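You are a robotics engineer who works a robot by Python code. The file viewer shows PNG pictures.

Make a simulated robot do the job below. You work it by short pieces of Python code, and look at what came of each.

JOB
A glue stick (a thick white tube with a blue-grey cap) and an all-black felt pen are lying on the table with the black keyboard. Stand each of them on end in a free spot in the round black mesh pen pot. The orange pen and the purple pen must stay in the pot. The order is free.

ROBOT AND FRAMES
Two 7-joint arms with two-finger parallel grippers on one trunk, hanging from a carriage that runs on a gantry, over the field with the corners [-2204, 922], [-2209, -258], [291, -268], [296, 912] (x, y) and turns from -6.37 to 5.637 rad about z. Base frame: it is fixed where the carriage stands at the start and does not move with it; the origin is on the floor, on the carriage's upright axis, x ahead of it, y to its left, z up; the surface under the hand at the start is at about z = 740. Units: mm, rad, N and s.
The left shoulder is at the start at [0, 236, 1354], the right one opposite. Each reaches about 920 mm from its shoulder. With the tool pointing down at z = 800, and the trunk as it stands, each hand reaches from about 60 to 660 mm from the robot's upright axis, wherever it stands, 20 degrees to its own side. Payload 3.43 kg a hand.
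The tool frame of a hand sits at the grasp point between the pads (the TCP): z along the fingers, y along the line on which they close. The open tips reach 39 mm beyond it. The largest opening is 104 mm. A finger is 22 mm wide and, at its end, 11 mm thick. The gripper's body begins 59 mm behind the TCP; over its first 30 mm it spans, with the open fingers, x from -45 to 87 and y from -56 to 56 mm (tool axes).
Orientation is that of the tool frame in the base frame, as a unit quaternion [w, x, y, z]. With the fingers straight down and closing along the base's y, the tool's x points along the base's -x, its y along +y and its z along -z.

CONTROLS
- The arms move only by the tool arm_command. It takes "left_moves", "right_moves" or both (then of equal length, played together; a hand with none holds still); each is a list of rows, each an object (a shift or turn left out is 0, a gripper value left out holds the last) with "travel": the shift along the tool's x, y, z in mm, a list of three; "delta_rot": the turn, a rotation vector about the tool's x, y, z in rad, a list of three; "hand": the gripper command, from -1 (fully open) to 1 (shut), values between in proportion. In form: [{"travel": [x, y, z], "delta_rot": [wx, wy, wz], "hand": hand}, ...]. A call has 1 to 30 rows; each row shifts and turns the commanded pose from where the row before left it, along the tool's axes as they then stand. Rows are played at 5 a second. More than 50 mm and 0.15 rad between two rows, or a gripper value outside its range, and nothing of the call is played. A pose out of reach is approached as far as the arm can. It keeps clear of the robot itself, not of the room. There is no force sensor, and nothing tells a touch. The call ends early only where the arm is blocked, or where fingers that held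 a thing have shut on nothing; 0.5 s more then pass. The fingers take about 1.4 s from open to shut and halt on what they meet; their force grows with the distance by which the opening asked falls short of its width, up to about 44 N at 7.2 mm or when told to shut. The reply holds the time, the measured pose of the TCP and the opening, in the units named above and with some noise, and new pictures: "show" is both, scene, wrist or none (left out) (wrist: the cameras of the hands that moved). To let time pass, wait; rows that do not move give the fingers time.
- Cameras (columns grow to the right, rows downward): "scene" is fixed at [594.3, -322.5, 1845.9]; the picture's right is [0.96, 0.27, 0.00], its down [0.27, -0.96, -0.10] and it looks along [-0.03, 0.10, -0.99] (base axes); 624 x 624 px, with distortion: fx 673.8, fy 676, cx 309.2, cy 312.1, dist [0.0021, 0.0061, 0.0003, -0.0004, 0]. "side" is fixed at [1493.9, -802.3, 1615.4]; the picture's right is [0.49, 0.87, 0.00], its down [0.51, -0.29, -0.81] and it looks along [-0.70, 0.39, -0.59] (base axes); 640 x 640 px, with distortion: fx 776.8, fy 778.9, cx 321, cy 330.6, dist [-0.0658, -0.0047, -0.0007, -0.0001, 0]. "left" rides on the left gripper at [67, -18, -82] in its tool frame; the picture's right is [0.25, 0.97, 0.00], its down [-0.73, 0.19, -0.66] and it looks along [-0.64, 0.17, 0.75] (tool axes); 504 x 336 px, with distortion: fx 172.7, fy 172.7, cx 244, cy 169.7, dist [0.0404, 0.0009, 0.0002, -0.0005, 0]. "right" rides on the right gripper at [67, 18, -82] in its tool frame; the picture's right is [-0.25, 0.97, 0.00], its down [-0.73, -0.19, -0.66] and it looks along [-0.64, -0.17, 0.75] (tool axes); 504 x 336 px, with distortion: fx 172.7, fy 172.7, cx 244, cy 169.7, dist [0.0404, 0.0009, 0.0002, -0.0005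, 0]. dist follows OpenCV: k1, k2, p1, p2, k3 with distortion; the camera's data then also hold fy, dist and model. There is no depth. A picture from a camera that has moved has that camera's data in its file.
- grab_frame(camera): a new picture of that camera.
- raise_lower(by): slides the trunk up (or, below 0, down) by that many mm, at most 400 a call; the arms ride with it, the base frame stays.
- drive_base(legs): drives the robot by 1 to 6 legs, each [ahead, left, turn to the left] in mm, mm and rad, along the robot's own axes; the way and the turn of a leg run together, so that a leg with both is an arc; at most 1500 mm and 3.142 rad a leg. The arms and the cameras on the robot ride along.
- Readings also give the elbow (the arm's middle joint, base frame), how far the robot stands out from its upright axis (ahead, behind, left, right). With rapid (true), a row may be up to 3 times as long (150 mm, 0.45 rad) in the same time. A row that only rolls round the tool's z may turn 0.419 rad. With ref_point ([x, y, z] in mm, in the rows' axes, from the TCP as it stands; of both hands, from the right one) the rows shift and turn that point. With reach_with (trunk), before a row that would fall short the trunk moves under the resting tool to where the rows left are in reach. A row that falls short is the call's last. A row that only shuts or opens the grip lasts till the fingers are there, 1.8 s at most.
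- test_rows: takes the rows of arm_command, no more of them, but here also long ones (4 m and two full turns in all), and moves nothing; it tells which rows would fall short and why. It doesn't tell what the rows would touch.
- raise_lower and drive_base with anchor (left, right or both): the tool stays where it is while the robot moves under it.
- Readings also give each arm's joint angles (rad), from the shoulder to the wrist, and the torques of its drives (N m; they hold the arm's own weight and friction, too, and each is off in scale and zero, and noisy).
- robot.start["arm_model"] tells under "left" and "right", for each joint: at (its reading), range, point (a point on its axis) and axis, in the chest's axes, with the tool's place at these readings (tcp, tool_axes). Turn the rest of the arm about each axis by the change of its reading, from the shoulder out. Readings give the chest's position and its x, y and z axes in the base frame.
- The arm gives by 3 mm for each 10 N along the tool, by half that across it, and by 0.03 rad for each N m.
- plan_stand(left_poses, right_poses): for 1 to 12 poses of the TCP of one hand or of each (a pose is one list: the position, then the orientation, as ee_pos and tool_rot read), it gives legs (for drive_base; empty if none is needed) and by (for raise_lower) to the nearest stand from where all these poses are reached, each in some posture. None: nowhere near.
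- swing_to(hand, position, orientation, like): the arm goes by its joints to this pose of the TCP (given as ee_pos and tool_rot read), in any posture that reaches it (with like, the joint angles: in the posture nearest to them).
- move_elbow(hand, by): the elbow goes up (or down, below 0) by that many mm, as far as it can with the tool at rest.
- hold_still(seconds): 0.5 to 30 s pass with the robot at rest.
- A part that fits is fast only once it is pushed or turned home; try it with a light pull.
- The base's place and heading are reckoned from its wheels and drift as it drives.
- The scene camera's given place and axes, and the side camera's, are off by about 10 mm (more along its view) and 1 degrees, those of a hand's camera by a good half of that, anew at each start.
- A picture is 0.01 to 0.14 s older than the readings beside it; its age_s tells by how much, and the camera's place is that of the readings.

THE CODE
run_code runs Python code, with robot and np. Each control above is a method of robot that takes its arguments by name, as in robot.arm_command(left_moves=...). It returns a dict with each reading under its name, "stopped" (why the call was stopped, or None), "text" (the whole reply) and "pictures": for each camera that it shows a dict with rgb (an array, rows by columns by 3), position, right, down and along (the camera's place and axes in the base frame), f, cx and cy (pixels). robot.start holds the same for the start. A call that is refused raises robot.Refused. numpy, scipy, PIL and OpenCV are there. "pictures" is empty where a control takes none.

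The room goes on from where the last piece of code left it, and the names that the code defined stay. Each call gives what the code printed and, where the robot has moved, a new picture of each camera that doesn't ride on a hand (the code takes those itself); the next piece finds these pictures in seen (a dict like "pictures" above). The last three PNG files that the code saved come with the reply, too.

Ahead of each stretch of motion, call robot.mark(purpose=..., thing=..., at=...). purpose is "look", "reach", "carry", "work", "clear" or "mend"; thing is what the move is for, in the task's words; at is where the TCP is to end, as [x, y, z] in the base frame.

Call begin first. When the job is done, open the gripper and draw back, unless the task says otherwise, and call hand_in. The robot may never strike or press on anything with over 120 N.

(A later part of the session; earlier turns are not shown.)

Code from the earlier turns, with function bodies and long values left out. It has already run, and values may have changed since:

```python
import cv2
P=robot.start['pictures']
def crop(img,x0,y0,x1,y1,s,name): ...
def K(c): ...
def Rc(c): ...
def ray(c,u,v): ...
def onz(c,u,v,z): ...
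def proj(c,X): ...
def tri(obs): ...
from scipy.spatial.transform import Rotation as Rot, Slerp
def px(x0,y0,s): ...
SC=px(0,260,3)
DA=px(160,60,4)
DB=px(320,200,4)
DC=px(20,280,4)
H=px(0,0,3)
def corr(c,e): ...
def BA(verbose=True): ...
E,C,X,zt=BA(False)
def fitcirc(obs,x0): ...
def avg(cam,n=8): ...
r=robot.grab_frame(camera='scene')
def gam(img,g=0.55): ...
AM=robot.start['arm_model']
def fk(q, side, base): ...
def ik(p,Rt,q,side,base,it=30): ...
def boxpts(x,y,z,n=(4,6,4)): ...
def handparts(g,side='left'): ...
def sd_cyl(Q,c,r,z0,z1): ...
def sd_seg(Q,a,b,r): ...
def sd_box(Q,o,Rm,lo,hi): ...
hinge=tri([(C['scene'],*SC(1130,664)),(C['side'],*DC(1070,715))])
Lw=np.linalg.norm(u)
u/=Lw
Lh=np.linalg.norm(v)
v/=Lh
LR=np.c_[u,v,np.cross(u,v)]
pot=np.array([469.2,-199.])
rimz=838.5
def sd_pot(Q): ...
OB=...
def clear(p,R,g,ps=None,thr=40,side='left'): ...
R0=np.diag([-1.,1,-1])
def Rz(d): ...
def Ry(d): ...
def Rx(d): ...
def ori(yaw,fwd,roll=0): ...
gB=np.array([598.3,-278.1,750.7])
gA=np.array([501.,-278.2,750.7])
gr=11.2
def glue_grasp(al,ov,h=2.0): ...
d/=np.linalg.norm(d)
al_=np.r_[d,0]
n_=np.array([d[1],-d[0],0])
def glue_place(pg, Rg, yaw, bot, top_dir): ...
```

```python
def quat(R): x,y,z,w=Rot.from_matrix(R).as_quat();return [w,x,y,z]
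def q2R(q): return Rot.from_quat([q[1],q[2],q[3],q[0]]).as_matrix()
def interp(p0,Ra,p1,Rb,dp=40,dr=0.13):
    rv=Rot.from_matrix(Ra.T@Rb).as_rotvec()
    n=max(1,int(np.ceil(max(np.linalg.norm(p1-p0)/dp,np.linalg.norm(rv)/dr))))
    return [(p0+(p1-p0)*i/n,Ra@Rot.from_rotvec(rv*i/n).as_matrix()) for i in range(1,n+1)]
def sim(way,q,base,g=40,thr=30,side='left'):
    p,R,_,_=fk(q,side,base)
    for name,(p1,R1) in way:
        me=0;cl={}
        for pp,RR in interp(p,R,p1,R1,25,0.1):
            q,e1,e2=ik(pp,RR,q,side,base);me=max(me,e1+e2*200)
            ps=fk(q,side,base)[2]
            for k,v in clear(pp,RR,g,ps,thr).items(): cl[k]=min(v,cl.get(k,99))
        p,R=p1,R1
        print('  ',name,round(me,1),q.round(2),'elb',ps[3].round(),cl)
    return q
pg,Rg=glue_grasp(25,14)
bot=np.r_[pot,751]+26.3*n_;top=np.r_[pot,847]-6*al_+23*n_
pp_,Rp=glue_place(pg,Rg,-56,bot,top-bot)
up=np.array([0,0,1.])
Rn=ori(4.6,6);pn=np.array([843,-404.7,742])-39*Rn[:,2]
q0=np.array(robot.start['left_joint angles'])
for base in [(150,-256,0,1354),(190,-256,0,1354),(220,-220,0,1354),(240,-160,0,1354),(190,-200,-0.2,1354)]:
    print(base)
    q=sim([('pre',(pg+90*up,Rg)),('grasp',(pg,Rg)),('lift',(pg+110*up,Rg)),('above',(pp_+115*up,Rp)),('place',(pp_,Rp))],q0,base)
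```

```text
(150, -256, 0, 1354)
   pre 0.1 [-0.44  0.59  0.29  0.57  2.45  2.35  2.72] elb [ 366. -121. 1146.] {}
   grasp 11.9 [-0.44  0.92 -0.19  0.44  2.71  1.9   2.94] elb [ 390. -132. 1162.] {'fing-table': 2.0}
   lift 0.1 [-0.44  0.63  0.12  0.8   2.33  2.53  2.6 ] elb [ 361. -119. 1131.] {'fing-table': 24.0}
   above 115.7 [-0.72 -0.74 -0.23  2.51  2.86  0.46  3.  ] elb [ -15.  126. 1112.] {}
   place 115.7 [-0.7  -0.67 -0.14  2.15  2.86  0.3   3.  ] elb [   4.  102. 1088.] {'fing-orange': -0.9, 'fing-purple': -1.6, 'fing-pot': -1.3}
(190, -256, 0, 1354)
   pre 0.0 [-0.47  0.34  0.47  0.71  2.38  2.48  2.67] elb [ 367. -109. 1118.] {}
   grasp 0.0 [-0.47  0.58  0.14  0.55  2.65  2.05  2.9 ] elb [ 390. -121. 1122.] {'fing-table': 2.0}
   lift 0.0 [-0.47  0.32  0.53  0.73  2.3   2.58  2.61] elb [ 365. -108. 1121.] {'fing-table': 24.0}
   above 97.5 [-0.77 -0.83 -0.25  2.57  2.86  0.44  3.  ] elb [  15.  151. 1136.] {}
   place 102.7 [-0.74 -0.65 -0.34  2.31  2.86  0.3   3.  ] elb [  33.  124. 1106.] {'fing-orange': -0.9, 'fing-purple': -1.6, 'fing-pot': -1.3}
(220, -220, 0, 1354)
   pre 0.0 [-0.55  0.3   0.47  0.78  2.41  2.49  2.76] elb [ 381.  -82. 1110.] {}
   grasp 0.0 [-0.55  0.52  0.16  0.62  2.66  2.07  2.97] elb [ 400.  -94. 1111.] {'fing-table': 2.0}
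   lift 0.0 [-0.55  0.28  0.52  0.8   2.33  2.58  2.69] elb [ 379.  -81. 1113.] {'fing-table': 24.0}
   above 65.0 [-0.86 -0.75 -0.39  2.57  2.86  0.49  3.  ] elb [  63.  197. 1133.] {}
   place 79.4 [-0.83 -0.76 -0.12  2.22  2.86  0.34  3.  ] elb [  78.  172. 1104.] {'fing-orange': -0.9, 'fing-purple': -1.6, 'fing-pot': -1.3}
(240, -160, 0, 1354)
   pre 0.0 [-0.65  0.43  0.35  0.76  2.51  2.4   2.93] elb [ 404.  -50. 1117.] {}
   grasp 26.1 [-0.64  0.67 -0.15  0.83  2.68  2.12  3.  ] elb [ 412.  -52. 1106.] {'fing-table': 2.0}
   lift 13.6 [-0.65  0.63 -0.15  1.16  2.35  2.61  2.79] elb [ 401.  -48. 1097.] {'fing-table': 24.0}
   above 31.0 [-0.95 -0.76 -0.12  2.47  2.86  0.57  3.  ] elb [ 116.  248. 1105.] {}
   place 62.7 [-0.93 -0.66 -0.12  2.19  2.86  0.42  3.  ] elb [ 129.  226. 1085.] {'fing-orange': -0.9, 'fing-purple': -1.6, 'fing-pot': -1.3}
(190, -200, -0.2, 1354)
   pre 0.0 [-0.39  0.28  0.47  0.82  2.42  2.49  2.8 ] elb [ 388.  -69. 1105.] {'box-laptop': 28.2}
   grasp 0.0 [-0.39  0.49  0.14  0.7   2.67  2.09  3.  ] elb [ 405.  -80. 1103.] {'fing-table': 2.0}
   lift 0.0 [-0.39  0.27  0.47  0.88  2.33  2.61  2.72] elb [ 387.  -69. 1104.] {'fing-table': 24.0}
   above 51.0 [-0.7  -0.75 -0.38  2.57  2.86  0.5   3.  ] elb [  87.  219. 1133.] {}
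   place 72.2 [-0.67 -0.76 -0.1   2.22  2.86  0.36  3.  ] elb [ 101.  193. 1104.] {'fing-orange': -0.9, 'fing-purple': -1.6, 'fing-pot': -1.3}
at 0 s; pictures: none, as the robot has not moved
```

```python
OB['monitor']=lambda Q:sd_box(Q,np.array([533,430,940.]),Rz(-27.8),np.array([0,0,0]),np.array([560,40,340]))
Rg2=Rg@Rz(180);Rp2=Rp@Rz(180)
penA=np.array([827.5,-406.1,744.4]);penB=np.array([971.5,-394.7,743.7])
def pen_place(pn,Rn,yaw,bot,t):
    t=t/np.linalg.norm(t);ax=np.cross([0,0,1],t);Rl=Rot.from_rotvec(ax/(np.linalg.norm(ax)+1e-12)*np.arccos(t[2])).as_matrix()
    M=Rl@Rz(yaw+180)@Ry(90)@Rz(-4.6)
    return bot+M@(pn-penB),M@Rn
pq,Rq=pen_place(pn,Rn,-48,np.r_[pot,744]-27*n_,up)
def base_for(S,th,z=1354):
    t=np.radians(th);return (round(S[0]+236*np.sin(t)),round(S[1]-236*np.cos(t)),t,z)
for SA_,SB_,th in [((470,90),(470,90),-75),((440,70),(440,70),-70),((340,170),(480,10),-55),((300,130),(440,-40),-40)]:
    base=base_for(SA_,th);print(base)
    q=sim([('pre',(pg+90*up,Rg2)),('grasp',(pg,Rg2)),('lift',(pg+110*up,Rg2)),('above',(pp_+115*up,Rp2)),('place',(pp_,Rp2)),('up',(pp_+200*up,Rp2))],q0,base,28)
    bB=base_for(SB_,th);print(bB)
    q=sim([('pre',(pn+[-20,60,250],Rn)),('pre',(pn+[0,0,100],Rn)),('grasp',(pn,Rn)),('lift',(pn+[-10,40,250],Rn))],q,bB,28,thr=45)
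    q=sim([('above',(pq+130*up,Rq)),('place',(pq,Rq))],q,base,20)
```

```text
(242, 29, np.float64(-1.3089969389957472), 1354)
   pre 0.0 [ 0.3  -0.44  1.09  0.93  2.7   2.26  0.24] elb [ 501.   41. 1102.] {'fing-laptop': 5.1, 'box-laptop': 19.5}
   grasp 0.0 [ 0.3  -0.3   0.87  0.81  2.86  1.98  0.33] elb [ 508.   29. 1084.] {'fing-table': 2.0}
   lift 0.0 [ 0.3  -0.47  1.14  0.95  2.66  2.33  0.21] elb [ 500.   42. 1106.] {'fing-table': 24.0}
   above 0.1 [-1.04 -1.15  0.62  2.01  1.48  1.65  1.01] elb [ 608.  231. 1130.] {}
   place 0.0 [-1.04 -0.96  0.49  1.71  1.47  1.54  1.28] elb [ 589.  212. 1099.] {'fing-orange': 4.1, 'fing-purple': 3.2, 'fing-pot': 0.8}
   up 0.0 [-1.04 -1.15  0.58  2.27  1.45  1.77  0.76] elb [ 612.  235. 1132.] {'fing-pot': 19.1, 'fing-orange': 16.2, 'fing-purple': 14.5}
(242, 29, np.float64(-1.3089969389957472), 1354)
   pre 0.1 [ 0.38  0.07  1.1   0.71  2.21  2.3  -3.  ] elb [ 575.  -50. 1164.] {'elbow-monitor': 27.0, 'fing-laptop': 43.4}
   pre 0.0 [ 0.35  0.49  0.52  0.49  2.51  1.75 -2.63] elb [ 603. -101. 1157.] {'cam-laptop': 34.9, 'box-bottle': 32.4, 'fing-bottle': 41.8}
   grasp 0.0 [ 0.35  0.92 -0.04  0.27  2.68  1.3  -2.42] elb [ 629. -137. 1182.] {'fing-bottle': 41.8, 'box-bottle': 19.4, 'cam-laptop': 19.8, 'fing-table': 1.5, 'fore-laptop': 22.4, 'flange-bottle': 42.2}
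   lift 0.0 [ 0.37  0.16  1.18  0.46  2.29  2.17 -2.9 ] elb [ 584.  -65. 1195.] {'fing-table': 24.2, 'box-bottle': 22.2, 'cam-laptop': 20.9, 'fore-laptop': 32.1}
   above 34.7 [-1.41 -0.65 -0.04  2.23  0.78  2.4   0.72] elb [ 627.  160. 1076.] {'elbow-monitor': -0.2}
   place 0.0 [-1.41 -0.48 -0.16  1.87  0.93  2.31  1.1 ] elb [ 597.  147. 1058.] {'fing-pot': 23.8, 'fing-orange': 20.8}
(218, -11, np.float64(-1.2217304763960306), 1354)
   pre 0.0 [ 0.3  -0.46  1.13  0.89  2.66  2.3   0.13] elb [ 475.   23. 1106.] {'fing-laptop': -3.8, 'box-laptop': 13.7}
   grasp 0.0 [ 0.3  -0.3   0.9   0.77  2.82  2.01  0.24] elb [ 484.   11. 1087.] {'fing-table': 2.0}
   lift 0.0 [ 0.3  -0.48  1.18  0.9   2.62  2.36  0.1 ] elb [ 474.   24. 1111.] {'fing-table': 24.0}
   above 0.1 [-1.07 -1.15  0.41  2.19  1.5   1.57  1.06] elb [ 592.  242. 1144.] {}
   place 0.0 [-1.07 -0.96  0.3   1.88  1.48  1.47  1.32] elb [ 573.  221. 1110.] {'fing-orange': 4.1, 'fing-purple': 3.2, 'fing-pot': 0.8}
   up 0.1 [-1.07 -1.15  0.34  2.47  1.5   1.68  0.82] elb [ 598.  249. 1150.] {'fing-pot': 19.1, 'fing-orange': 16.2, 'fing-purple': 14.5}
(218, -11, np.float64(-1.2217304763960306), 1354)
   pre 14.2 [ 0.36  0.06  1.23  0.55  2.27  2.21 -3.  ] elb [ 554.  -63. 1183.] {'elbow-monitor': 36.8, 'fing-laptop': 43.4}
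   pre 0.0 [ 0.32  0.49  0.61  0.37  2.54  1.69 -2.66] elb [ 587. -116. 1171.] {'cam-laptop': 34.9, 'box-bottle': 32.4, 'fing-bottle': 41.8}
   grasp 0.1 [ 0.32  1.02 -0.18  0.3   2.69  1.27 -2.47] elb [ 615. -152. 1188.] {'fing-bottle': 41.8, 'box-bottle': 19.4, 'cam-laptop': 19.8, 'fing-table': 1.5, 'fore-laptop': 20.3, 'flange-bottle': 42.2}
   lift 0.1 [ 0.35  0.2   1.43  0.03  2.41  1.97 -2.84] elb [ 563.  -77. 1244.] {'fing-table': 24.2, 'box-bottle': 22.2, 'cam-laptop': 20.9, 'fore-laptop': 34.3}
   above 52.9 [-1.54 -0.79 -0.01  2.28  0.76  2.46  0.75] elb [ 629.  145. 1100.] {'elbow-monitor': 11.7}
   place 0.0 [-1.54 -0.59 -0.12  1.91  0.93  2.36  1.12] elb [ 596.  132. 1073.] {'fing-pot': 23.8, 'fing-orange': 20.8}
(147, 35, np.float64(-0.9599310885968813), 1354)
   pre 0.0 [0.07 0.3  0.73 0.41 2.74 2.14 0.16] elb [ 470.    9. 1149.] {}
   grasp 0.0 [ 0.07  0.66 -0.02  0.65  2.86  1.91  0.23] elb [ 481.   -5. 1118.] {'fing-table': 2.0}
   lift 0.1 [0.07 0.44 0.23 0.96 2.57 2.42 0.04] elb [ 464.   16. 1104.] {'fing-table': 24.0}
   above 0.0 [-0.58 -0.75  0.13  2.23  2.05  0.85  0.69] elb [ 334.  343. 1082.] {}
   place 0.0 [-0.58 -0.6  -0.01  1.95  1.8   0.68  1.11] elb [ 335.  323. 1067.] {'fing-orange': 4.1, 'fing-purple': 3.2, 'fing-pot': 0.8}
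   up 0.0 [-0.58 -0.79  0.24  2.39  2.15  1.04  0.41] elb [ 335.  338. 1083.] {'fing-pot': 19.1, 'fing-orange': 16.2, 'fing-purple': 14.5}
(287, -125, np.float64(-0.9599310885968813), 1354)
   pre 13.4 [ 0.11 -0.4   1.64  0.58  2.29  2.19 -3.  ] elb [ 548.  -67. 1188.] {'fing-laptop': 27.5}
   pre 0.0 [ 0.07  0.    1.1   0.41  2.51  1.75 -2.7 ] elb [ 582. -116. 1153.] {'cam-laptop': 34.9, 'box-bottle': 32.4, 'fing-bottle': 41.8}
   grasp 0.0 [ 0.07  0.19  0.78  0.33  2.63  1.46 -2.56] elb [ 596. -133. 1134.] {'fing-bottle': 41.8, 'box-bottle': 19.4, 'cam-laptop': 19.8, 'fore-laptop': 12.6, 'fing-table': 1.5, 'flange-bottle': 42.2}
   lift 0.0 [ 0.1  -0.26  1.57  0.51  2.29  2.17 -2.98] elb [ 561.  -83. 1191.] {'fing-table': 24.2, 'box-bottle': 22.2, 'cam-laptop': 20.9, 'fore-laptop': 24.2}
   above 57.2 [-0.95 -0.64 -0.26  2.4   1.3   1.25  1.25] elb [ 406.  359. 1095.] {}
   place 0.0 [-0.95 -0.47 -0.35  2.01  1.14  1.25  1.59] elb [ 394.  326. 1071.] {'fing-pot': 23.8, 'fing-orange': 20.8}
(148, -51, np.float64(-0.6981317007977318), 1354)
   pre 0.0 [-0.09  0.28  0.78  0.38  2.69  2.18  0.04] elb [ 443.  -15. 1152.] {'fing-laptop': 26.3, 'box-laptop': 26.5}
   grasp 0.0 [-0.09  0.54  0.36  0.31  2.86  1.85  0.14] elb [ 464.  -37. 1144.] {'fing-table': 2.0}
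   lift 0.1 [-0.09  0.25  0.83  0.41  2.65  2.25  0.01] elb [ 440.  -13. 1154.] {'fing-table': 24.0}
   above 0.0 [-0.59 -1.15  0.6   2.03  2.24  0.53  0.64] elb [ 244.  322. 1131.] {}
   place 0.0 [-0.59 -0.88  0.33  1.82  1.85  0.39  1.14] elb [ 251.  300. 1093.] {'fing-orange': 4.1, 'fing-purple': 3.2, 'fing-pot': 0.8}
   up 0.0 [-0.59 -1.15  0.56  2.29  2.41  0.74  0.33] elb [ 242.  328. 1133.] {'fing-pot': 19.1, 'fing-orange': 16.2, 'fing-purple': 14.5}
(288, -221, np.float64(-0.6981317007977318), 1354)
   pre 38.5 [-0.04 -0.45  1.66  0.59  2.34  2.08 -3.  ] elb [ 509. -103. 1186.] {'fing-laptop': 25.3}
   pre 11.8 [-0.07 -0.06  1.21  0.34  2.54  1.71 -2.8 ] elb [ 550. -147. 1161.] {'cam-laptop': 34.9, 'box-bottle': 32.4, 'fing-bottle': 41.8}
   grasp 0.0 [-0.07  0.12  0.89  0.27  2.65  1.43 -2.67] elb [ 566. -163. 1139.] {'fing-bottle': 41.8, 'box-bottle': 19.4, 'cam-laptop': 19.8, 'fore-laptop': 5.8, 'fing-table': 1.5, 'flange-bottle': 42.2}
   lift 16.8 [-0.04 -0.32  1.66  0.43  2.35  2.07 -3.  ] elb [ 525. -119. 1200.] {'fing-table': 24.2, 'box-bottle': 22.2, 'cam-laptop': 20.9, 'fore-laptop': 19.8}
   above 82.7 [-1.   -0.85 -0.18  2.42  1.29  1.    1.44] elb [ 331.  368. 1132.] {}
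   place 0.0 [-1.   -0.64 -0.27  2.03  1.05  1.04  1.78] elb [ 326.  328. 1095.] {'fing-pot': 23.8, 'fing-orange': 20.8}
at 0 s; pictures: none, as the robot has not moved
```

```python
pg,Rg=glue_grasp(24,14);Rg2=Rg@Rz(180)
pp_,Rp2=glue_place(pg,Rg2,-56,bot,top-bot)
for SA_,th in [((345,135),-45),((320,125),-40),((330,100),-40)]:
    base=base_for(SA_,th);print(base)
    q=sim([('pre',(pg+[0,0,250],Rg2)),('pre',(pg+90*up,Rg2)),('grasp',(pg,Rg2)),('lift',(pg+110*up,Rg2)),('above',(pp_+115*up,Rp2)),('place',(pp_,Rp2)),('up',(pp_+100*up,Rp2))],q0,base,28)
    q=sim([('ready',(np.array([720,-250,1060.]),Rz(30)@Rn))],q,base,28)
    bB=base_for((480,70),-55);print(bB)
    q=sim([('pre',(pn+[0,0,200],Rz(10)@Rn)),('pre',(pn+[0,0,100],Rn)),('grasp',(pn,Rn)),('lift',(pn+[0,0,250],Rz(10)@Rn))],q,bB,28,thr=45)
    q=sim([('above',(pq+115*up,Rq)),('place',(pq,Rq))],q,base,20)
```

```text
(178, -32, np.float64(-0.7853981633974483), 1354)
   pre 0.0 [-0.08 -0.    1.46  0.25  2.43  2.59 -0.1 ] elb [ 452.   10. 1212.] {}
   pre 0.0 [-0.08  0.08  1.    0.37  2.72  2.14  0.13] elb [ 458.    3. 1150.] {}
   grasp 0.0 [-0.08  0.29  0.63  0.34  2.86  1.87  0.21] elb [ 472.  -15. 1130.] {'fing-table': 2.0}
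   lift 0.0 [-0.08  0.06  1.02  0.43  2.67  2.23  0.1 ] elb [ 455.    6. 1149.] {'fing-table': 24.0}
   above 0.0 [-0.77 -1.15  0.59  2.03  1.89  0.76  0.94] elb [ 343.  337. 1132.] {}
   place 0.0 [-0.77 -0.92  0.4   1.77  1.62  0.67  1.32] elb [ 343.  311. 1097.] {'fing-orange': 3.7, 'fing-purple': 3.1, 'fing-pot': 0.6}
   up 0.0 [-0.77 -1.12  0.56  2.    1.86  0.75  0.98] elb [ 343.  335. 1127.] {'fing-pot': 19.0, 'fing-orange': 15.9, 'fing-purple': 14.3}
   ready 15.7 [-0.05  0.21  0.72  1.14  1.78  2.81 -3.  ] elb [ 468.   -3. 1128.] {}
(287, -65, np.float64(-0.9599310885968813), 1354)
   pre 0.0 [ 0.    0.48  0.3   1.08  2.2   2.3  -2.79] elb [ 604. -106. 1122.] {}
   pre 0.0 [ 0.    0.51  0.14  0.99  2.43  1.93 -2.73] elb [ 599.  -98. 1106.] {'fing-bottle': 41.4, 'box-bottle': 32.4, 'cam-laptop': 39.6}
   grasp 0.0 [ 0.    0.68 -0.05  0.71  2.6   1.52 -2.53] elb [ 611. -115. 1119.] {'fing-bottle': 41.8, 'box-bottle': 19.4, 'cam-laptop': 19.8, 'fore-laptop': 14.6, 'fing-table': 1.5, 'flange-bottle': 42.2}
   lift 0.1 [ 0.    0.49  0.38  1.09  2.07  2.48 -2.94] elb [ 609. -114. 1136.] {'fing-table': 26.5, 'fing-bottle': 41.2, 'box-bottle': 18.2, 'cam-laptop': 25.1, 'fore-laptop': 25.1}
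   above 50.8 [-1.23 -0.73 -0.27  2.4   1.22  1.38  1.32] elb [ 442.  336. 1114.] {}
   place 0.0 [-1.23 -0.55 -0.35  2.05  1.12  1.39  1.59] elb [ 426.  304. 1086.] {'fing-pot': 23.8, 'fing-orange': 20.8}
(168, -56, np.float64(-0.6981317007977318), 1354)
   pre 0.0 [-0.12  0.06  1.44  0.19  2.42  2.59 -0.15] elb [ 439.   -2. 1219.] {}
   pre 0.0 [-0.12  0.14  0.97  0.32  2.71  2.13  0.08] elb [ 446.  -10. 1156.] {}
   grasp 0.0 [-0.12  0.36  0.61  0.26  2.86  1.84  0.18] elb [ 464.  -29. 1141.] {'fing-table': 2.0}
   lift 0.0 [-0.12  0.11  1.04  0.32  2.68  2.19  0.06] elb [ 444.   -7. 1162.] {'fing-table': 24.0}
   above 0.0 [-0.7  -1.15  0.54  2.07  2.04  0.6   0.84] elb [ 284.  332. 1134.] {}
   place 0.0 [-0.7  -0.89  0.3   1.83  1.68  0.5   1.3 ] elb [ 289.  306. 1097.] {'fing-orange': 3.7, 'fing-purple': 3.1, 'fing-pot': 0.6}
   up 0.0 [-0.7  -1.12  0.51  2.04  2.    0.59  0.89] elb [ 285.  329. 1130.] {'fing-pot': 19.0, 'fing-orange': 15.9, 'fing-purple': 14.3}
   ready 27.6 [-0.09  0.26  0.68  1.12  1.82  2.76 -3.  ] elb [ 455.  -13. 1131.] {}
(287, -65, np.float64(-0.9599310885968813), 1354)
   pre 0.0 [ 0.    0.48  0.31  1.07  2.2   2.3  -2.79] elb [ 604. -106. 1123.] {}
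   pre 0.0 [ 0.    0.5   0.16  0.98  2.43  1.93 -2.73] elb [ 599.  -98. 1106.] {'fing-bottle': 41.4, 'box-bottle': 32.4, 'cam-laptop': 39.6}
   grasp 0.0 [ 0.    0.67 -0.04  0.7   2.6   1.52 -2.53] elb [ 611. -115. 1119.] {'fing-bottle': 41.8, 'box-bottle': 19.4, 'cam-laptop': 19.8, 'fore-laptop': 14.6, 'fing-table': 1.5, 'flange-bottle': 42.2}
   lift 0.1 [ 0.    0.49  0.39  1.08  2.07  2.48 -2.93] elb [ 609. -113. 1137.] {'fing-table': 26.5, 'fing-bottle': 41.2, 'box-bottle': 18.2, 'cam-laptop': 25.1, 'fore-laptop': 25.2}
   above 63.0 [-1.17 -0.86 -0.14  2.36  1.24  1.2   1.42] elb [ 390.  352. 1129.] {}
   place 0.0 [-1.17 -0.66 -0.22  2.01  1.09  1.22  1.69] elb [ 379.  317. 1095.] {'fing-pot': 23.8, 'fing-orange': 20.8}
(178, -81, np.float64(-0.6981317007977318), 1354)
   pre 0.0 [-0.1  -0.1   1.58  0.22  2.39  2.62 -0.19] elb [ 434.   -7. 1216.] {}
   pre 0.0 [-0.1  -0.02  1.11  0.36  2.69  2.16  0.05] elb [ 440.  -14. 1151.] {}
   grasp 0.0 [-0.1   0.17  0.78  0.3   2.83  1.88  0.15] elb [ 456.  -30. 1132.] {'fing-table': 2.0}
   lift 0.0 [-0.1  -0.04  1.17  0.36  2.65  2.22  0.03] elb [ 438.  -11. 1157.] {'fing-table': 24.0}
   above 0.0 [-0.75 -1.15  0.38  2.2   1.95  0.62  0.93] elb [ 300.  331. 1146.] {}
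   place 0.0 [-0.75 -0.9   0.19  1.93  1.6   0.53  1.38] elb [ 304.  304. 1108.] {'fing-orange': 3.7, 'fing-purple': 3.1, 'fing-pot': 0.6}
   up 0.0 [-0.75 -1.12  0.35  2.17  1.92  0.61  0.98] elb [ 301.  329. 1141.] {'fing-pot': 19.0, 'fing-orange': 15.9, 'fing-purple': 14.3}
   ready 32.0 [-0.07  0.08  0.89  1.07  1.84  2.74 -3.  ] elb [ 450.  -17. 1133.] {}
(287, -65, np.float64(-0.9599310885968813), 1354)
   pre 0.0 [ 0.    0.42  0.45  0.97  2.23  2.26 -2.77] elb [ 603. -105. 1131.] {}
   pre 0.0 [ 0.    0.45  0.28  0.9   2.44  1.91 -2.72] elb [ 599.  -98. 1112.] {'fing-bottle': 41.4, 'box-bottle': 32.4, 'cam-laptop': 39.6}
   grasp 0.0 [ 0.    0.64  0.04  0.64  2.61  1.51 -2.52] elb [ 611. -116. 1123.] {'fing-bottle': 41.8, 'box-bottle': 19.4, 'cam-laptop': 19.8, 'fore-laptop': 15.0, 'fing-table': 1.5, 'flange-bottle': 42.2}
   lift 0.1 [ 0.    0.43  0.54  0.96  2.11  2.43 -2.89] elb [ 607. -111. 1146.] {'fing-table': 26.5, 'fing-bottle': 41.2, 'box-bottle': 18.2, 'cam-laptop': 25.1, 'fore-laptop': 25.7}
   above 67.0 [-1.34 -0.89 -0.2   2.41  1.18  1.4   1.4 ] elb [ 442.  325. 1144.] {}
   place 0.0 [-1.34 -0.69 -0.27  2.05  1.09  1.41  1.64] elb [ 425.  291. 1106.] {'fing-pot': 23.8, 'fing-orange': 20.8}
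at 0 s; pictures: none, as the robot has not moved
```

```python
REF={k:avg(k,6) for k in('scene','side','left')}
def leg_to(r,x,y,th):
    x0,y0,t0=r['robot x, y, heading'];dt=np.radians(th)-t0
    D=(Rz(-np.degrees(t0+dt/2))@np.array([x-x0,y-y0,0]))[:2]
    if abs(dt)>1e-4: D=D*(dt/2)/np.sin(dt/2)
    return [float(D[0]),float(D[1]),float(dt)]
leg=leg_to(robot.start,178,-32,-45);print(leg)
robot.mark(purpose='reach',thing='glue stick',at=pg.round(1).tolist())
r=robot.drive_base(legs=[leg]);print(r['text'])
L1=avg('left',4);crop(L1['rgb'],0,0,504,336,3,'a.png')
```

```text
[181.47164403192713, 40.82752971992689, -0.7833981633974483]
time_s: 2.5
left_ee_pos: [485.9, -393.8, 1145.0]
left_tool_rot: [0.0, 0.38, 0.925, -0.001]
left_finger_gap: 104.2
left_joint angles: [-0.529, 0.215, 1.236, 0.609, 1.847, 2.861, 2.375]
left_joint torques: [0.86, 20.37, 17.29, 10.3, 0.11, 0.12, 0.17]
left_elbow: [396.1, -53.7, 1215.0]
right_ee_pos: [174.2, -507.1, 1089.7]
right_tool_rot: [-0.001, 0.38, 0.925, 0.0]
right_finger_gap: 103.9
right_joint angles: [0.309, -0.965, 1.648, 1.379, 1.847, 2.861, 1.538]
right_joint torques: [-0.05, 6.24, 19.71, 9.92, 0.1, -0.17, 0.02]
right_elbow: [12.8, -196.4, 1162.7]
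trunk travel left (down, up): [-368.0, 272.0]
robot x, y, heading: [175.5, -29.3, -0.779]
stands out: [537.0, 213.0, 333.0, 408.0]
chest position: [178.1, -31.2, 1354.0]
chest axes: [[0.7115, -0.7027, -0.0003], [0.7027, 0.7115, 0.0001], [0.0002, -0.0002, 1.0]]
at 3 s; pictures: scene, side, a.png
```

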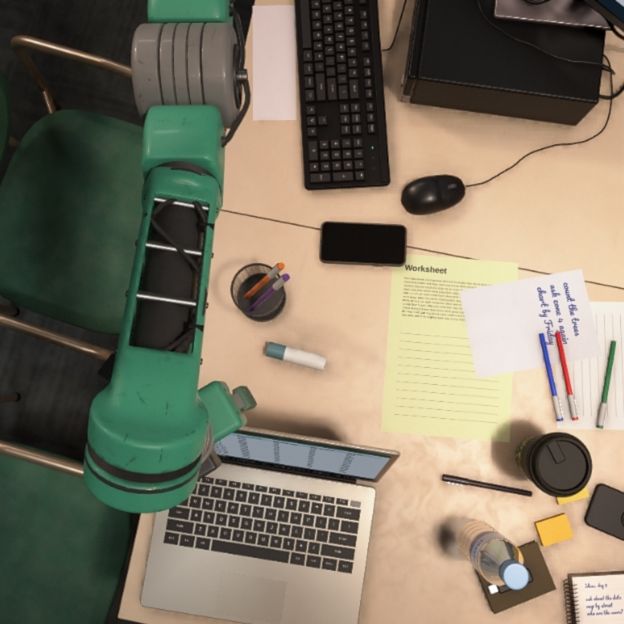

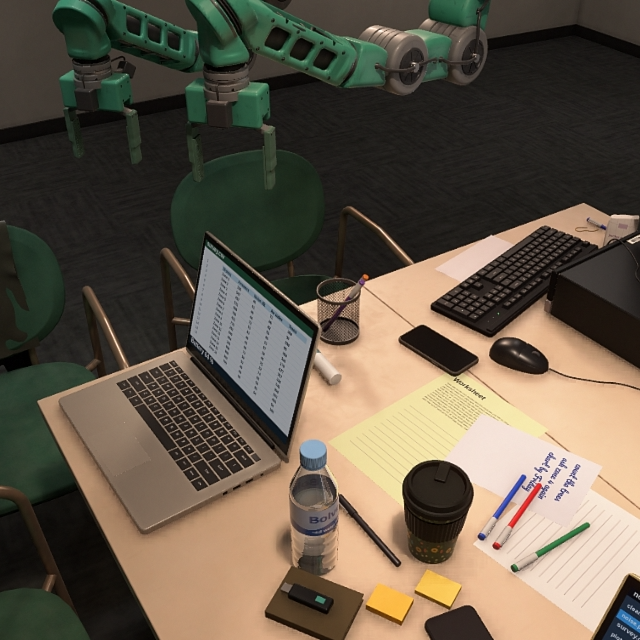

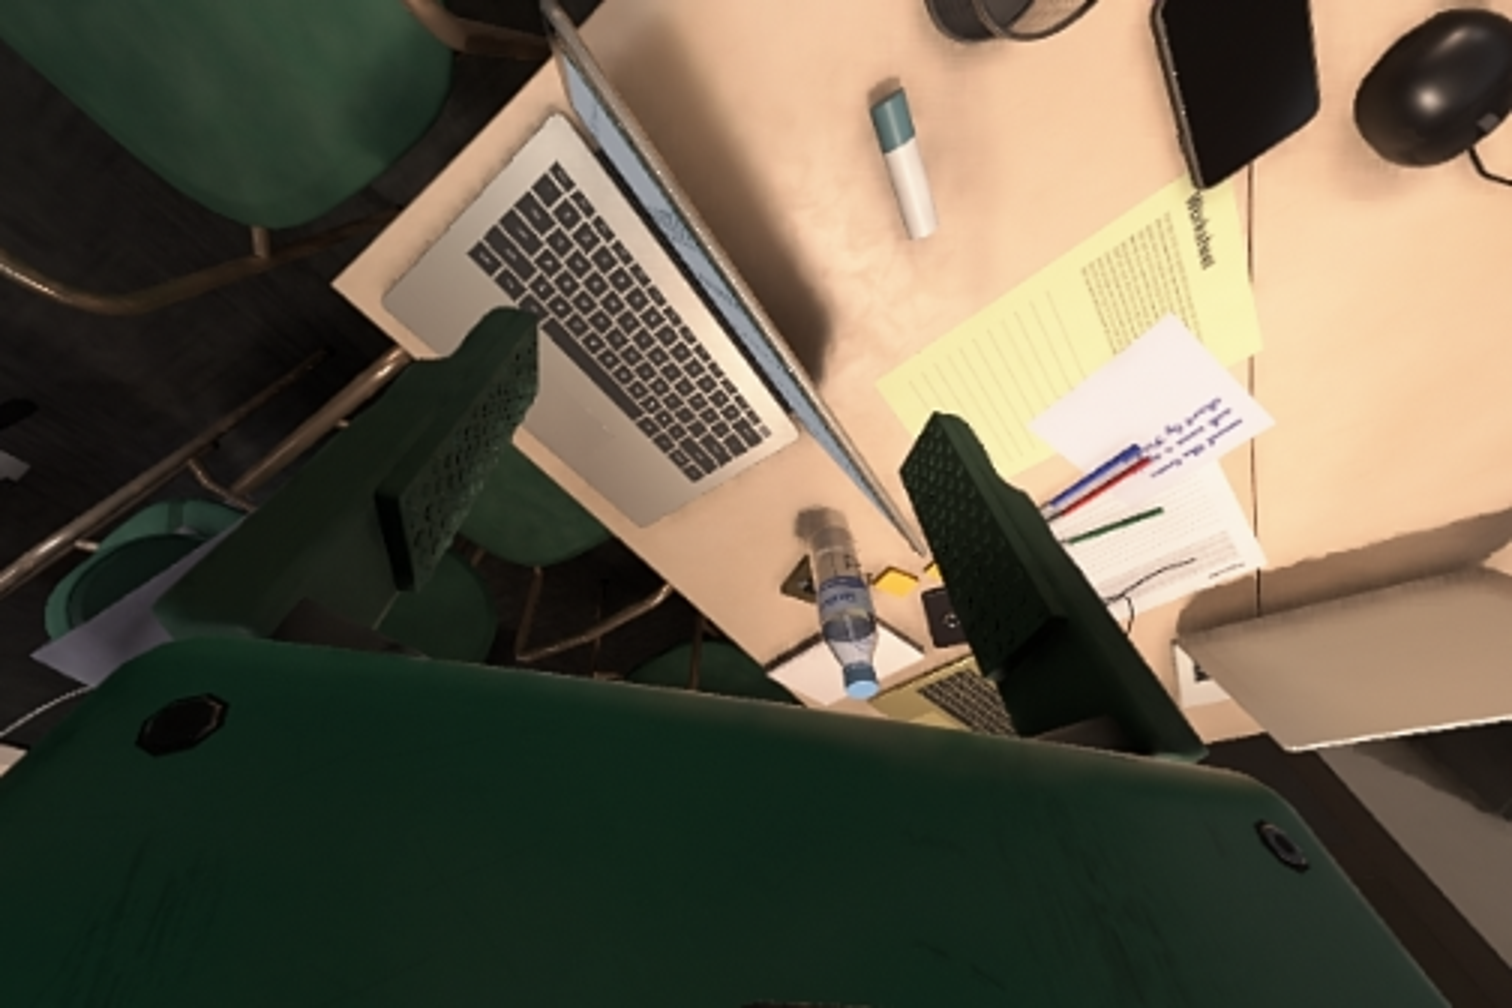

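```python
fs=[robot.grab_frame(camera='left') for _ in range(4)]
print([f['pictures']['left']['position'] for f in fs], fs[0].keys())
def ortho(R): U,_,Vt=np.linalg.svd(R);return U@Vt
Rt0=q2R(robot.start['left_tool_rot'])
camR_t=ortho(Rc(P['left'])@Rt0); camP_t=Rt0.T@(P['left']['position']-np.array(robot.start['left_ee_pos']))
print(camR_t,camP_t)
def pose_from_cam(c):
    R=ortho(Rc(c)).T@camR_t
    return np.array(c['position'])-R@camP_t,R
print(pose_from_cam(L1),pose_from_cam(REF['left']))
def bez(ctrl,t):
    c=[np.array(x,float) for x in ctrl]
    while len(c)>1: c=[a+(b-a)*t for a,b in zip(c,c[1:])]
    return c[0]
def curve(ctrl,Rs,dp=38,dr=0.14,keys=None,ease=True):
    sl=Slerp(keys if keys is not None else np.linspace(0,1,len(Rs)),Rot.from_matrix(Rs))
    ts=np.linspace(0,1,301);Ps=np.array([bez(ctrl,t) for t in ts]);RR=sl(ts)
    c=np.r_[0,np.cumsum(np.maximum(np.linalg.norm(np.diff(Ps,axis=0),axis=1)/dp,(RR[:-1].inv()*RR[1:]).magnitude()/dr))]
    n=1
    while True:
        w=np.ones(n)
        if ease and n>=3: w[0]=0.55;w[-1]=0.5
        if w.sum()>=c[-1]:break
        n+=1
    tt=np.interp(np.cumsum(w)/w.sum()*c[-1],c,ts);tt[-1]=1
    return [(bez(ctrl,t),sl(t).as_matrix()) for t in np.clip(tt,0,1)]
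def hv(g): return float(np.clip(1-2*g/104.,-1,1))
def rows(p,R,path,g=None):
    out=[]
    for i,(p1,R1) in enumerate(path):
        d={'travel':(R.T@(p1-p)).round(3).tolist(),'delta_rot':Rot.from_matrix(R.T@R1).as_rotvec().round(5).tolist()}
        gi=g[i] if isinstance(g,list) else g
        if gi is not None:d['hand']=hv(gi)
        out.append(d);p,R=p1,R1
    return out
def base_of(r):
    a=np.array(r['chest axes'])[0];c=r['chest position'];return (c[0],c[1],np.arctan2(a[1],a[0]),c[2])
def check(r,path,g,thr=30):
    q=np.array(r['left_joint angles']);b=base_of(r)
    for pp,RR in path:
        q,e1,e2=ik(pp,RR,q,'left',b);ps=fk(q,'left',b)[2]
        print(pp.round(),round(e1+200*e2,1),q.round(2),clear(pp,RR,g,ps,thr))
p0,Rcur=pose_from_cam(L1)
pre=pg+[0,0,70]
path=curve([p0,[590,-270,1130],pre+[0,10,130],pre],[Rcur,Rg2,Rg2],keys=[0,0.9,1])
check(r,path,45,40)
print(robot.test_rows(left_moves=rows(p0,Rcur,path+[(pg,Rg2),(pg+100*up,Rg2),(pp_+115*up,Rp2),(pp_,Rp2)],45))['text'])
```

```text
[array([ 425.9, -360.7, 1227.5]), array([ 425.9, -360.7, 1227.5]), array([ 425.9, -360.7, 1227.5]), array([ 425.9, -360.7, 1227.5])] dict_keys(['stopped', 'text', 'taken', 'pictures'])
[[ 0.252  0.968  0.001]
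 [-0.729  0.191 -0.657]
 [-0.636  0.164  0.754]] [ 68.034 -17.064 -84.2  ]
(array([ 486.238, -396.086, 1143.139]), array([[-0.712,  0.702, -0.001],
       [ 0.702,  0.712,  0.003],
       [ 0.003,  0.001, -1.   ]])) (array([ 475. ,  -42.3, 1143.2]), array([[-1.   , -0.002, -0.   ],
       [-0.002,  1.   ,  0.   ],
       [ 0.   , -0.   , -1.   ]]))
[ 495. -385. 1142.] 0.0 [-0.51  0.17  1.27  0.63  1.88  2.84  2.3 ] {}
[ 510. -368. 1137.] 0.0 [-0.46  0.07  1.33  0.67  1.94  2.8   2.17] {}
[ 524. -352. 1131.] 0.0 [-0.41 -0.02  1.37  0.72  2.01  2.76  2.04] {}
[ 536. -337. 1122.] 0.0 [-0.37 -0.09  1.4   0.76  2.09  2.71  1.91] {}
[ 548. -325. 1112.] 0.0 [-0.32 -0.14  1.41  0.79  2.16  2.67  1.78] {}
[ 558. -314. 1100.] 0.0 [-0.28 -0.19  1.41  0.81  2.23  2.63  1.65] {}
[ 567. -305. 1087.] 0.0 [-0.24 -0.22  1.41  0.82  2.3   2.58  1.52] {}
[ 575. -297. 1072.] 0.0 [-0.21 -0.24  1.4   0.81  2.36  2.54  1.39] {}
[ 582. -291. 1056.] 0.0 [-0.17 -0.25  1.39  0.8   2.42  2.51  1.25] {}
[ 588. -286. 1039.] 0.0 [-0.15 -0.25  1.37  0.77  2.47  2.47  1.11] {}
[ 593. -281. 1021.] 0.0 [-0.13 -0.24  1.35  0.73  2.52  2.44  0.97] {}
[ 597. -278. 1003.] 0.0 [-0.11 -0.22  1.33  0.69  2.55  2.4   0.83] {}
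[ 601. -276.  983.] 0.0 [-0.1  -0.19  1.29  0.64  2.59  2.37  0.7 ] {}
[ 604. -275.  963.] 0.0 [-0.09 -0.15  1.25  0.59  2.61  2.34  0.56] {}
[ 606. -274.  942.] 0.0 [-0.08 -0.1   1.21  0.53  2.64  2.3   0.42] {}
[ 608. -275.  922.] 0.0 [-0.08 -0.04  1.15  0.47  2.66  2.26  0.29] {}
[ 609. -275.  901.] 0.0 [-0.08  0.02  1.09  0.41  2.68  2.22  0.16] {}
[ 610. -277.  870.] 0.0 [-0.08  0.09  0.99  0.38  2.72  2.14  0.13] {}
[ 610. -278.  852.] 0.0 [-0.09  0.13  0.92  0.36  2.75  2.08  0.15] {}
every row is in reach
at 3 s; pictures: scene, side
```

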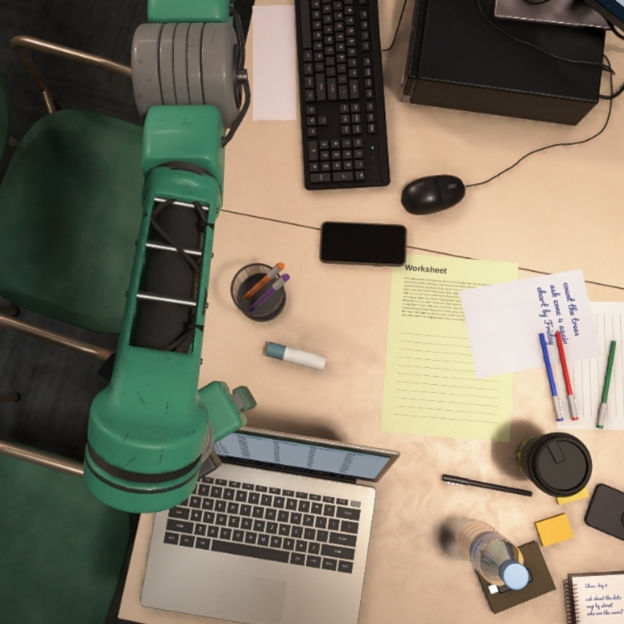

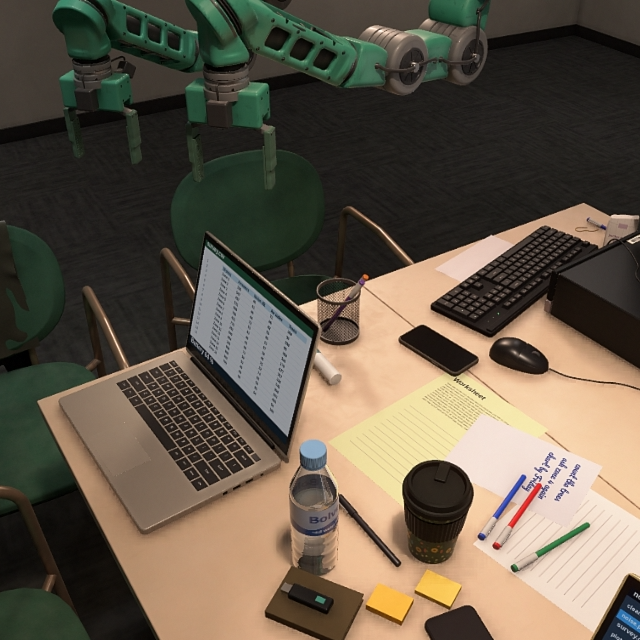

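```python
camP_t=np.array([67.2,-17.8,-82.4])
def est(r,c=None):
    p=np.array(r['left_ee_pos']);R=q2R(r['left_tool_rot'])
    if c is not None:
        p2,R2=pose_from_cam(c);p=(p+p2)/2;R=ortho(R+R2)
    return p,R
p0,Rcur=est(r,L1);print(p0,fk(r['left_joint angles'],'left',base_of(r))[0])
path=curve([p0,[590,-270,1130],pre+[0,10,130],pre],[Rcur,Rg2,Rg2],keys=[0,0.9,1])
r1=r
r=robot.arm_command(left_moves=rows(p0,Rcur,path,45),show='wrist');print(r['text'])
cmd=path[-1];r2=r
L2=avg('left',5);crop(L2['rgb'],0,0,504,336,3,'a.png')
print(cmd,est(r),pose_from_cam(L2),pose_from_cam(r['pictures']['left']))
```

```text
[ 486.031 -394.39  1144.971] [ 486.337 -394.073 1143.294]
time_s: 6.8
left_ee_pos: [610.9, -278.8, 850.1]
left_tool_rot: [0.0, 0.978, 0.0, -0.207]
left_finger_gap: 45.1
left_joint angles: [-0.086, 0.136, 0.908, 0.36, 2.758, 2.07, 0.155]
left_joint torques: [-0.03, 18.64, 17.6, 10.14, 0.45, 0.42, 0.19]
left_elbow: [460.0, -0.7, 1146.3]
right_ee_pos: [174.4, -507.5, 1089.7]
right_tool_rot: [0.0, 0.381, 0.925, 0.0]
right_finger_gap: 103.9
right_joint angles: [0.309, -0.955, 1.632, 1.386, 1.827, 2.88, 1.518]
right_joint torques: [0.62, 7.17, 19.14, 10.02, 0.13, -0.09, 0.04]
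right_elbow: [12.4, -197.4, 1158.8]
left joints allow a turn about the tool's z of: [3.142, -2.793]
trunk travel left (down, up): [-368.0, 272.0]
robot x, y, heading: [175.7, -29.4, -0.781]
stands out: [609.0, 211.0, 313.0, 408.0]
chest position: [178.5, -31.6, 1354.4]
chest axes: [[0.7112, -0.703, 0.0001], [0.703, 0.7112, 0.0], [0.0, 0.0001, 1.0]]
(array([ 610.212, -278.1  ,  851.502]), array([[ 0.914,  0.   , -0.407],
       [ 0.   , -1.   , -0.   ],
       [-0.407, -0.   , -0.914]])) (array([ 610.9, -278.8,  850.1]), array([[ 0.914,  0.   , -0.405],
       [ 0.   , -1.   , -0.   ],
       [-0.405,  0.   , -0.914]])) (array([ 609.16 , -279.632,  851.076]), array([[ 0.914,  0.001, -0.406],
       [ 0.001, -1.   , -0.001],
       [-0.406,  0.   , -0.914]])) (array([ 609.16 , -279.632,  851.076]), array([[ 0.914,  0.001, -0.406],
       [ 0.001, -1.   , -0.001],
       [-0.406,  0.   , -0.914]]))
at 7 s; pictures: scene, side, a.png
```

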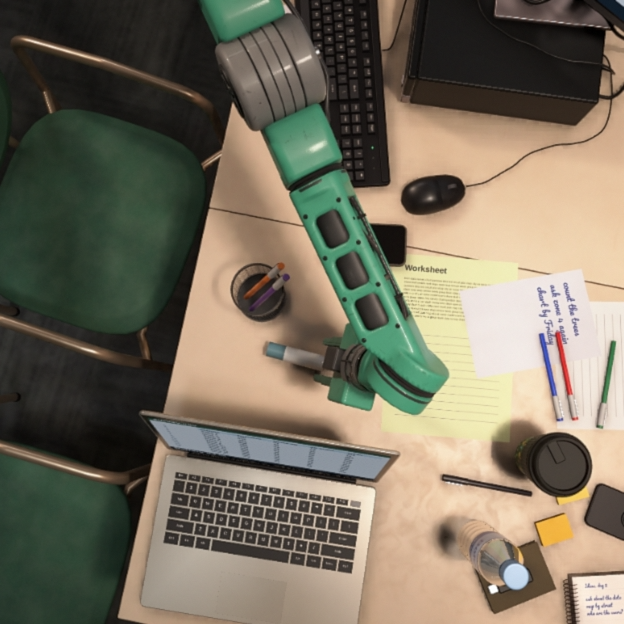

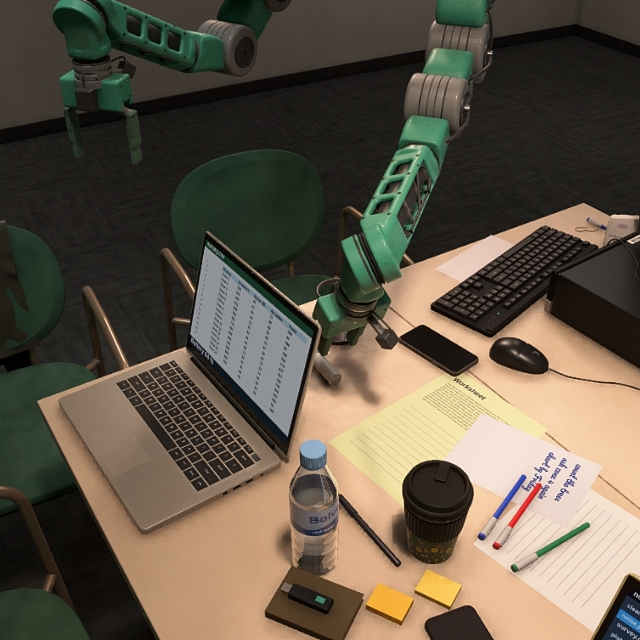

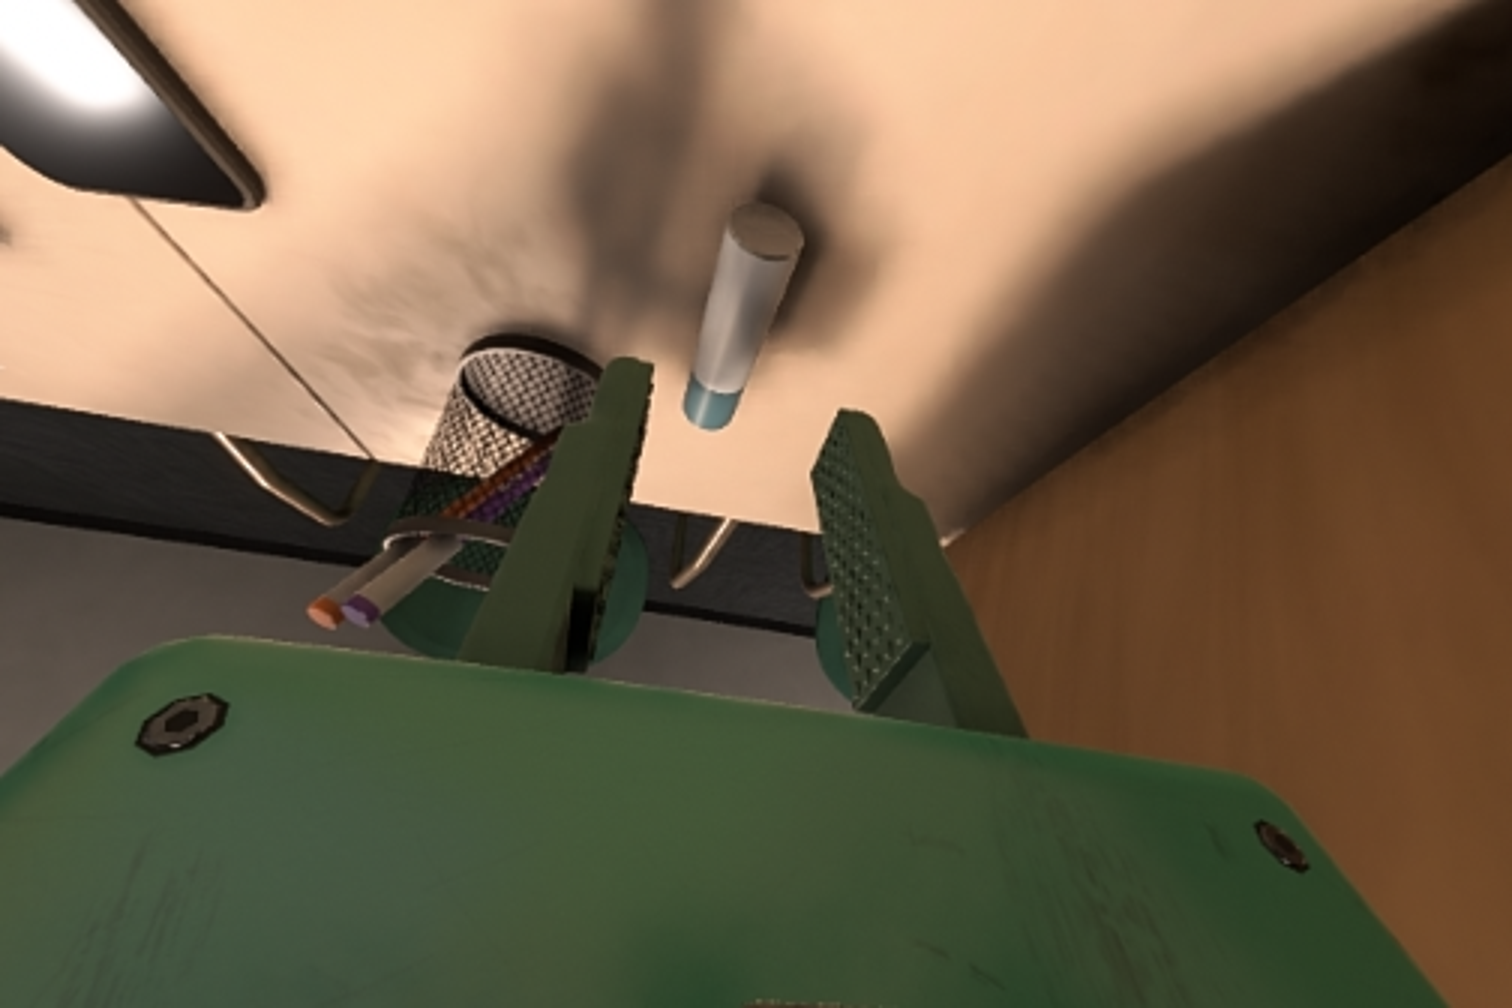

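```python
crop(gam(L2['rgb'],0.75),90,55,320,250,6,'a.png')
S2=avg('side',4);T2=avg('scene',4)
crop(gam(S2['rgb'],0.7),300,270,420,400,8,'b.png')
crop(gam(REF['left']['rgb'],0.6),110,90,370,240,5,'c.png')
```

```text
at 7 s; pictures: a.png, b.png, c.png
```

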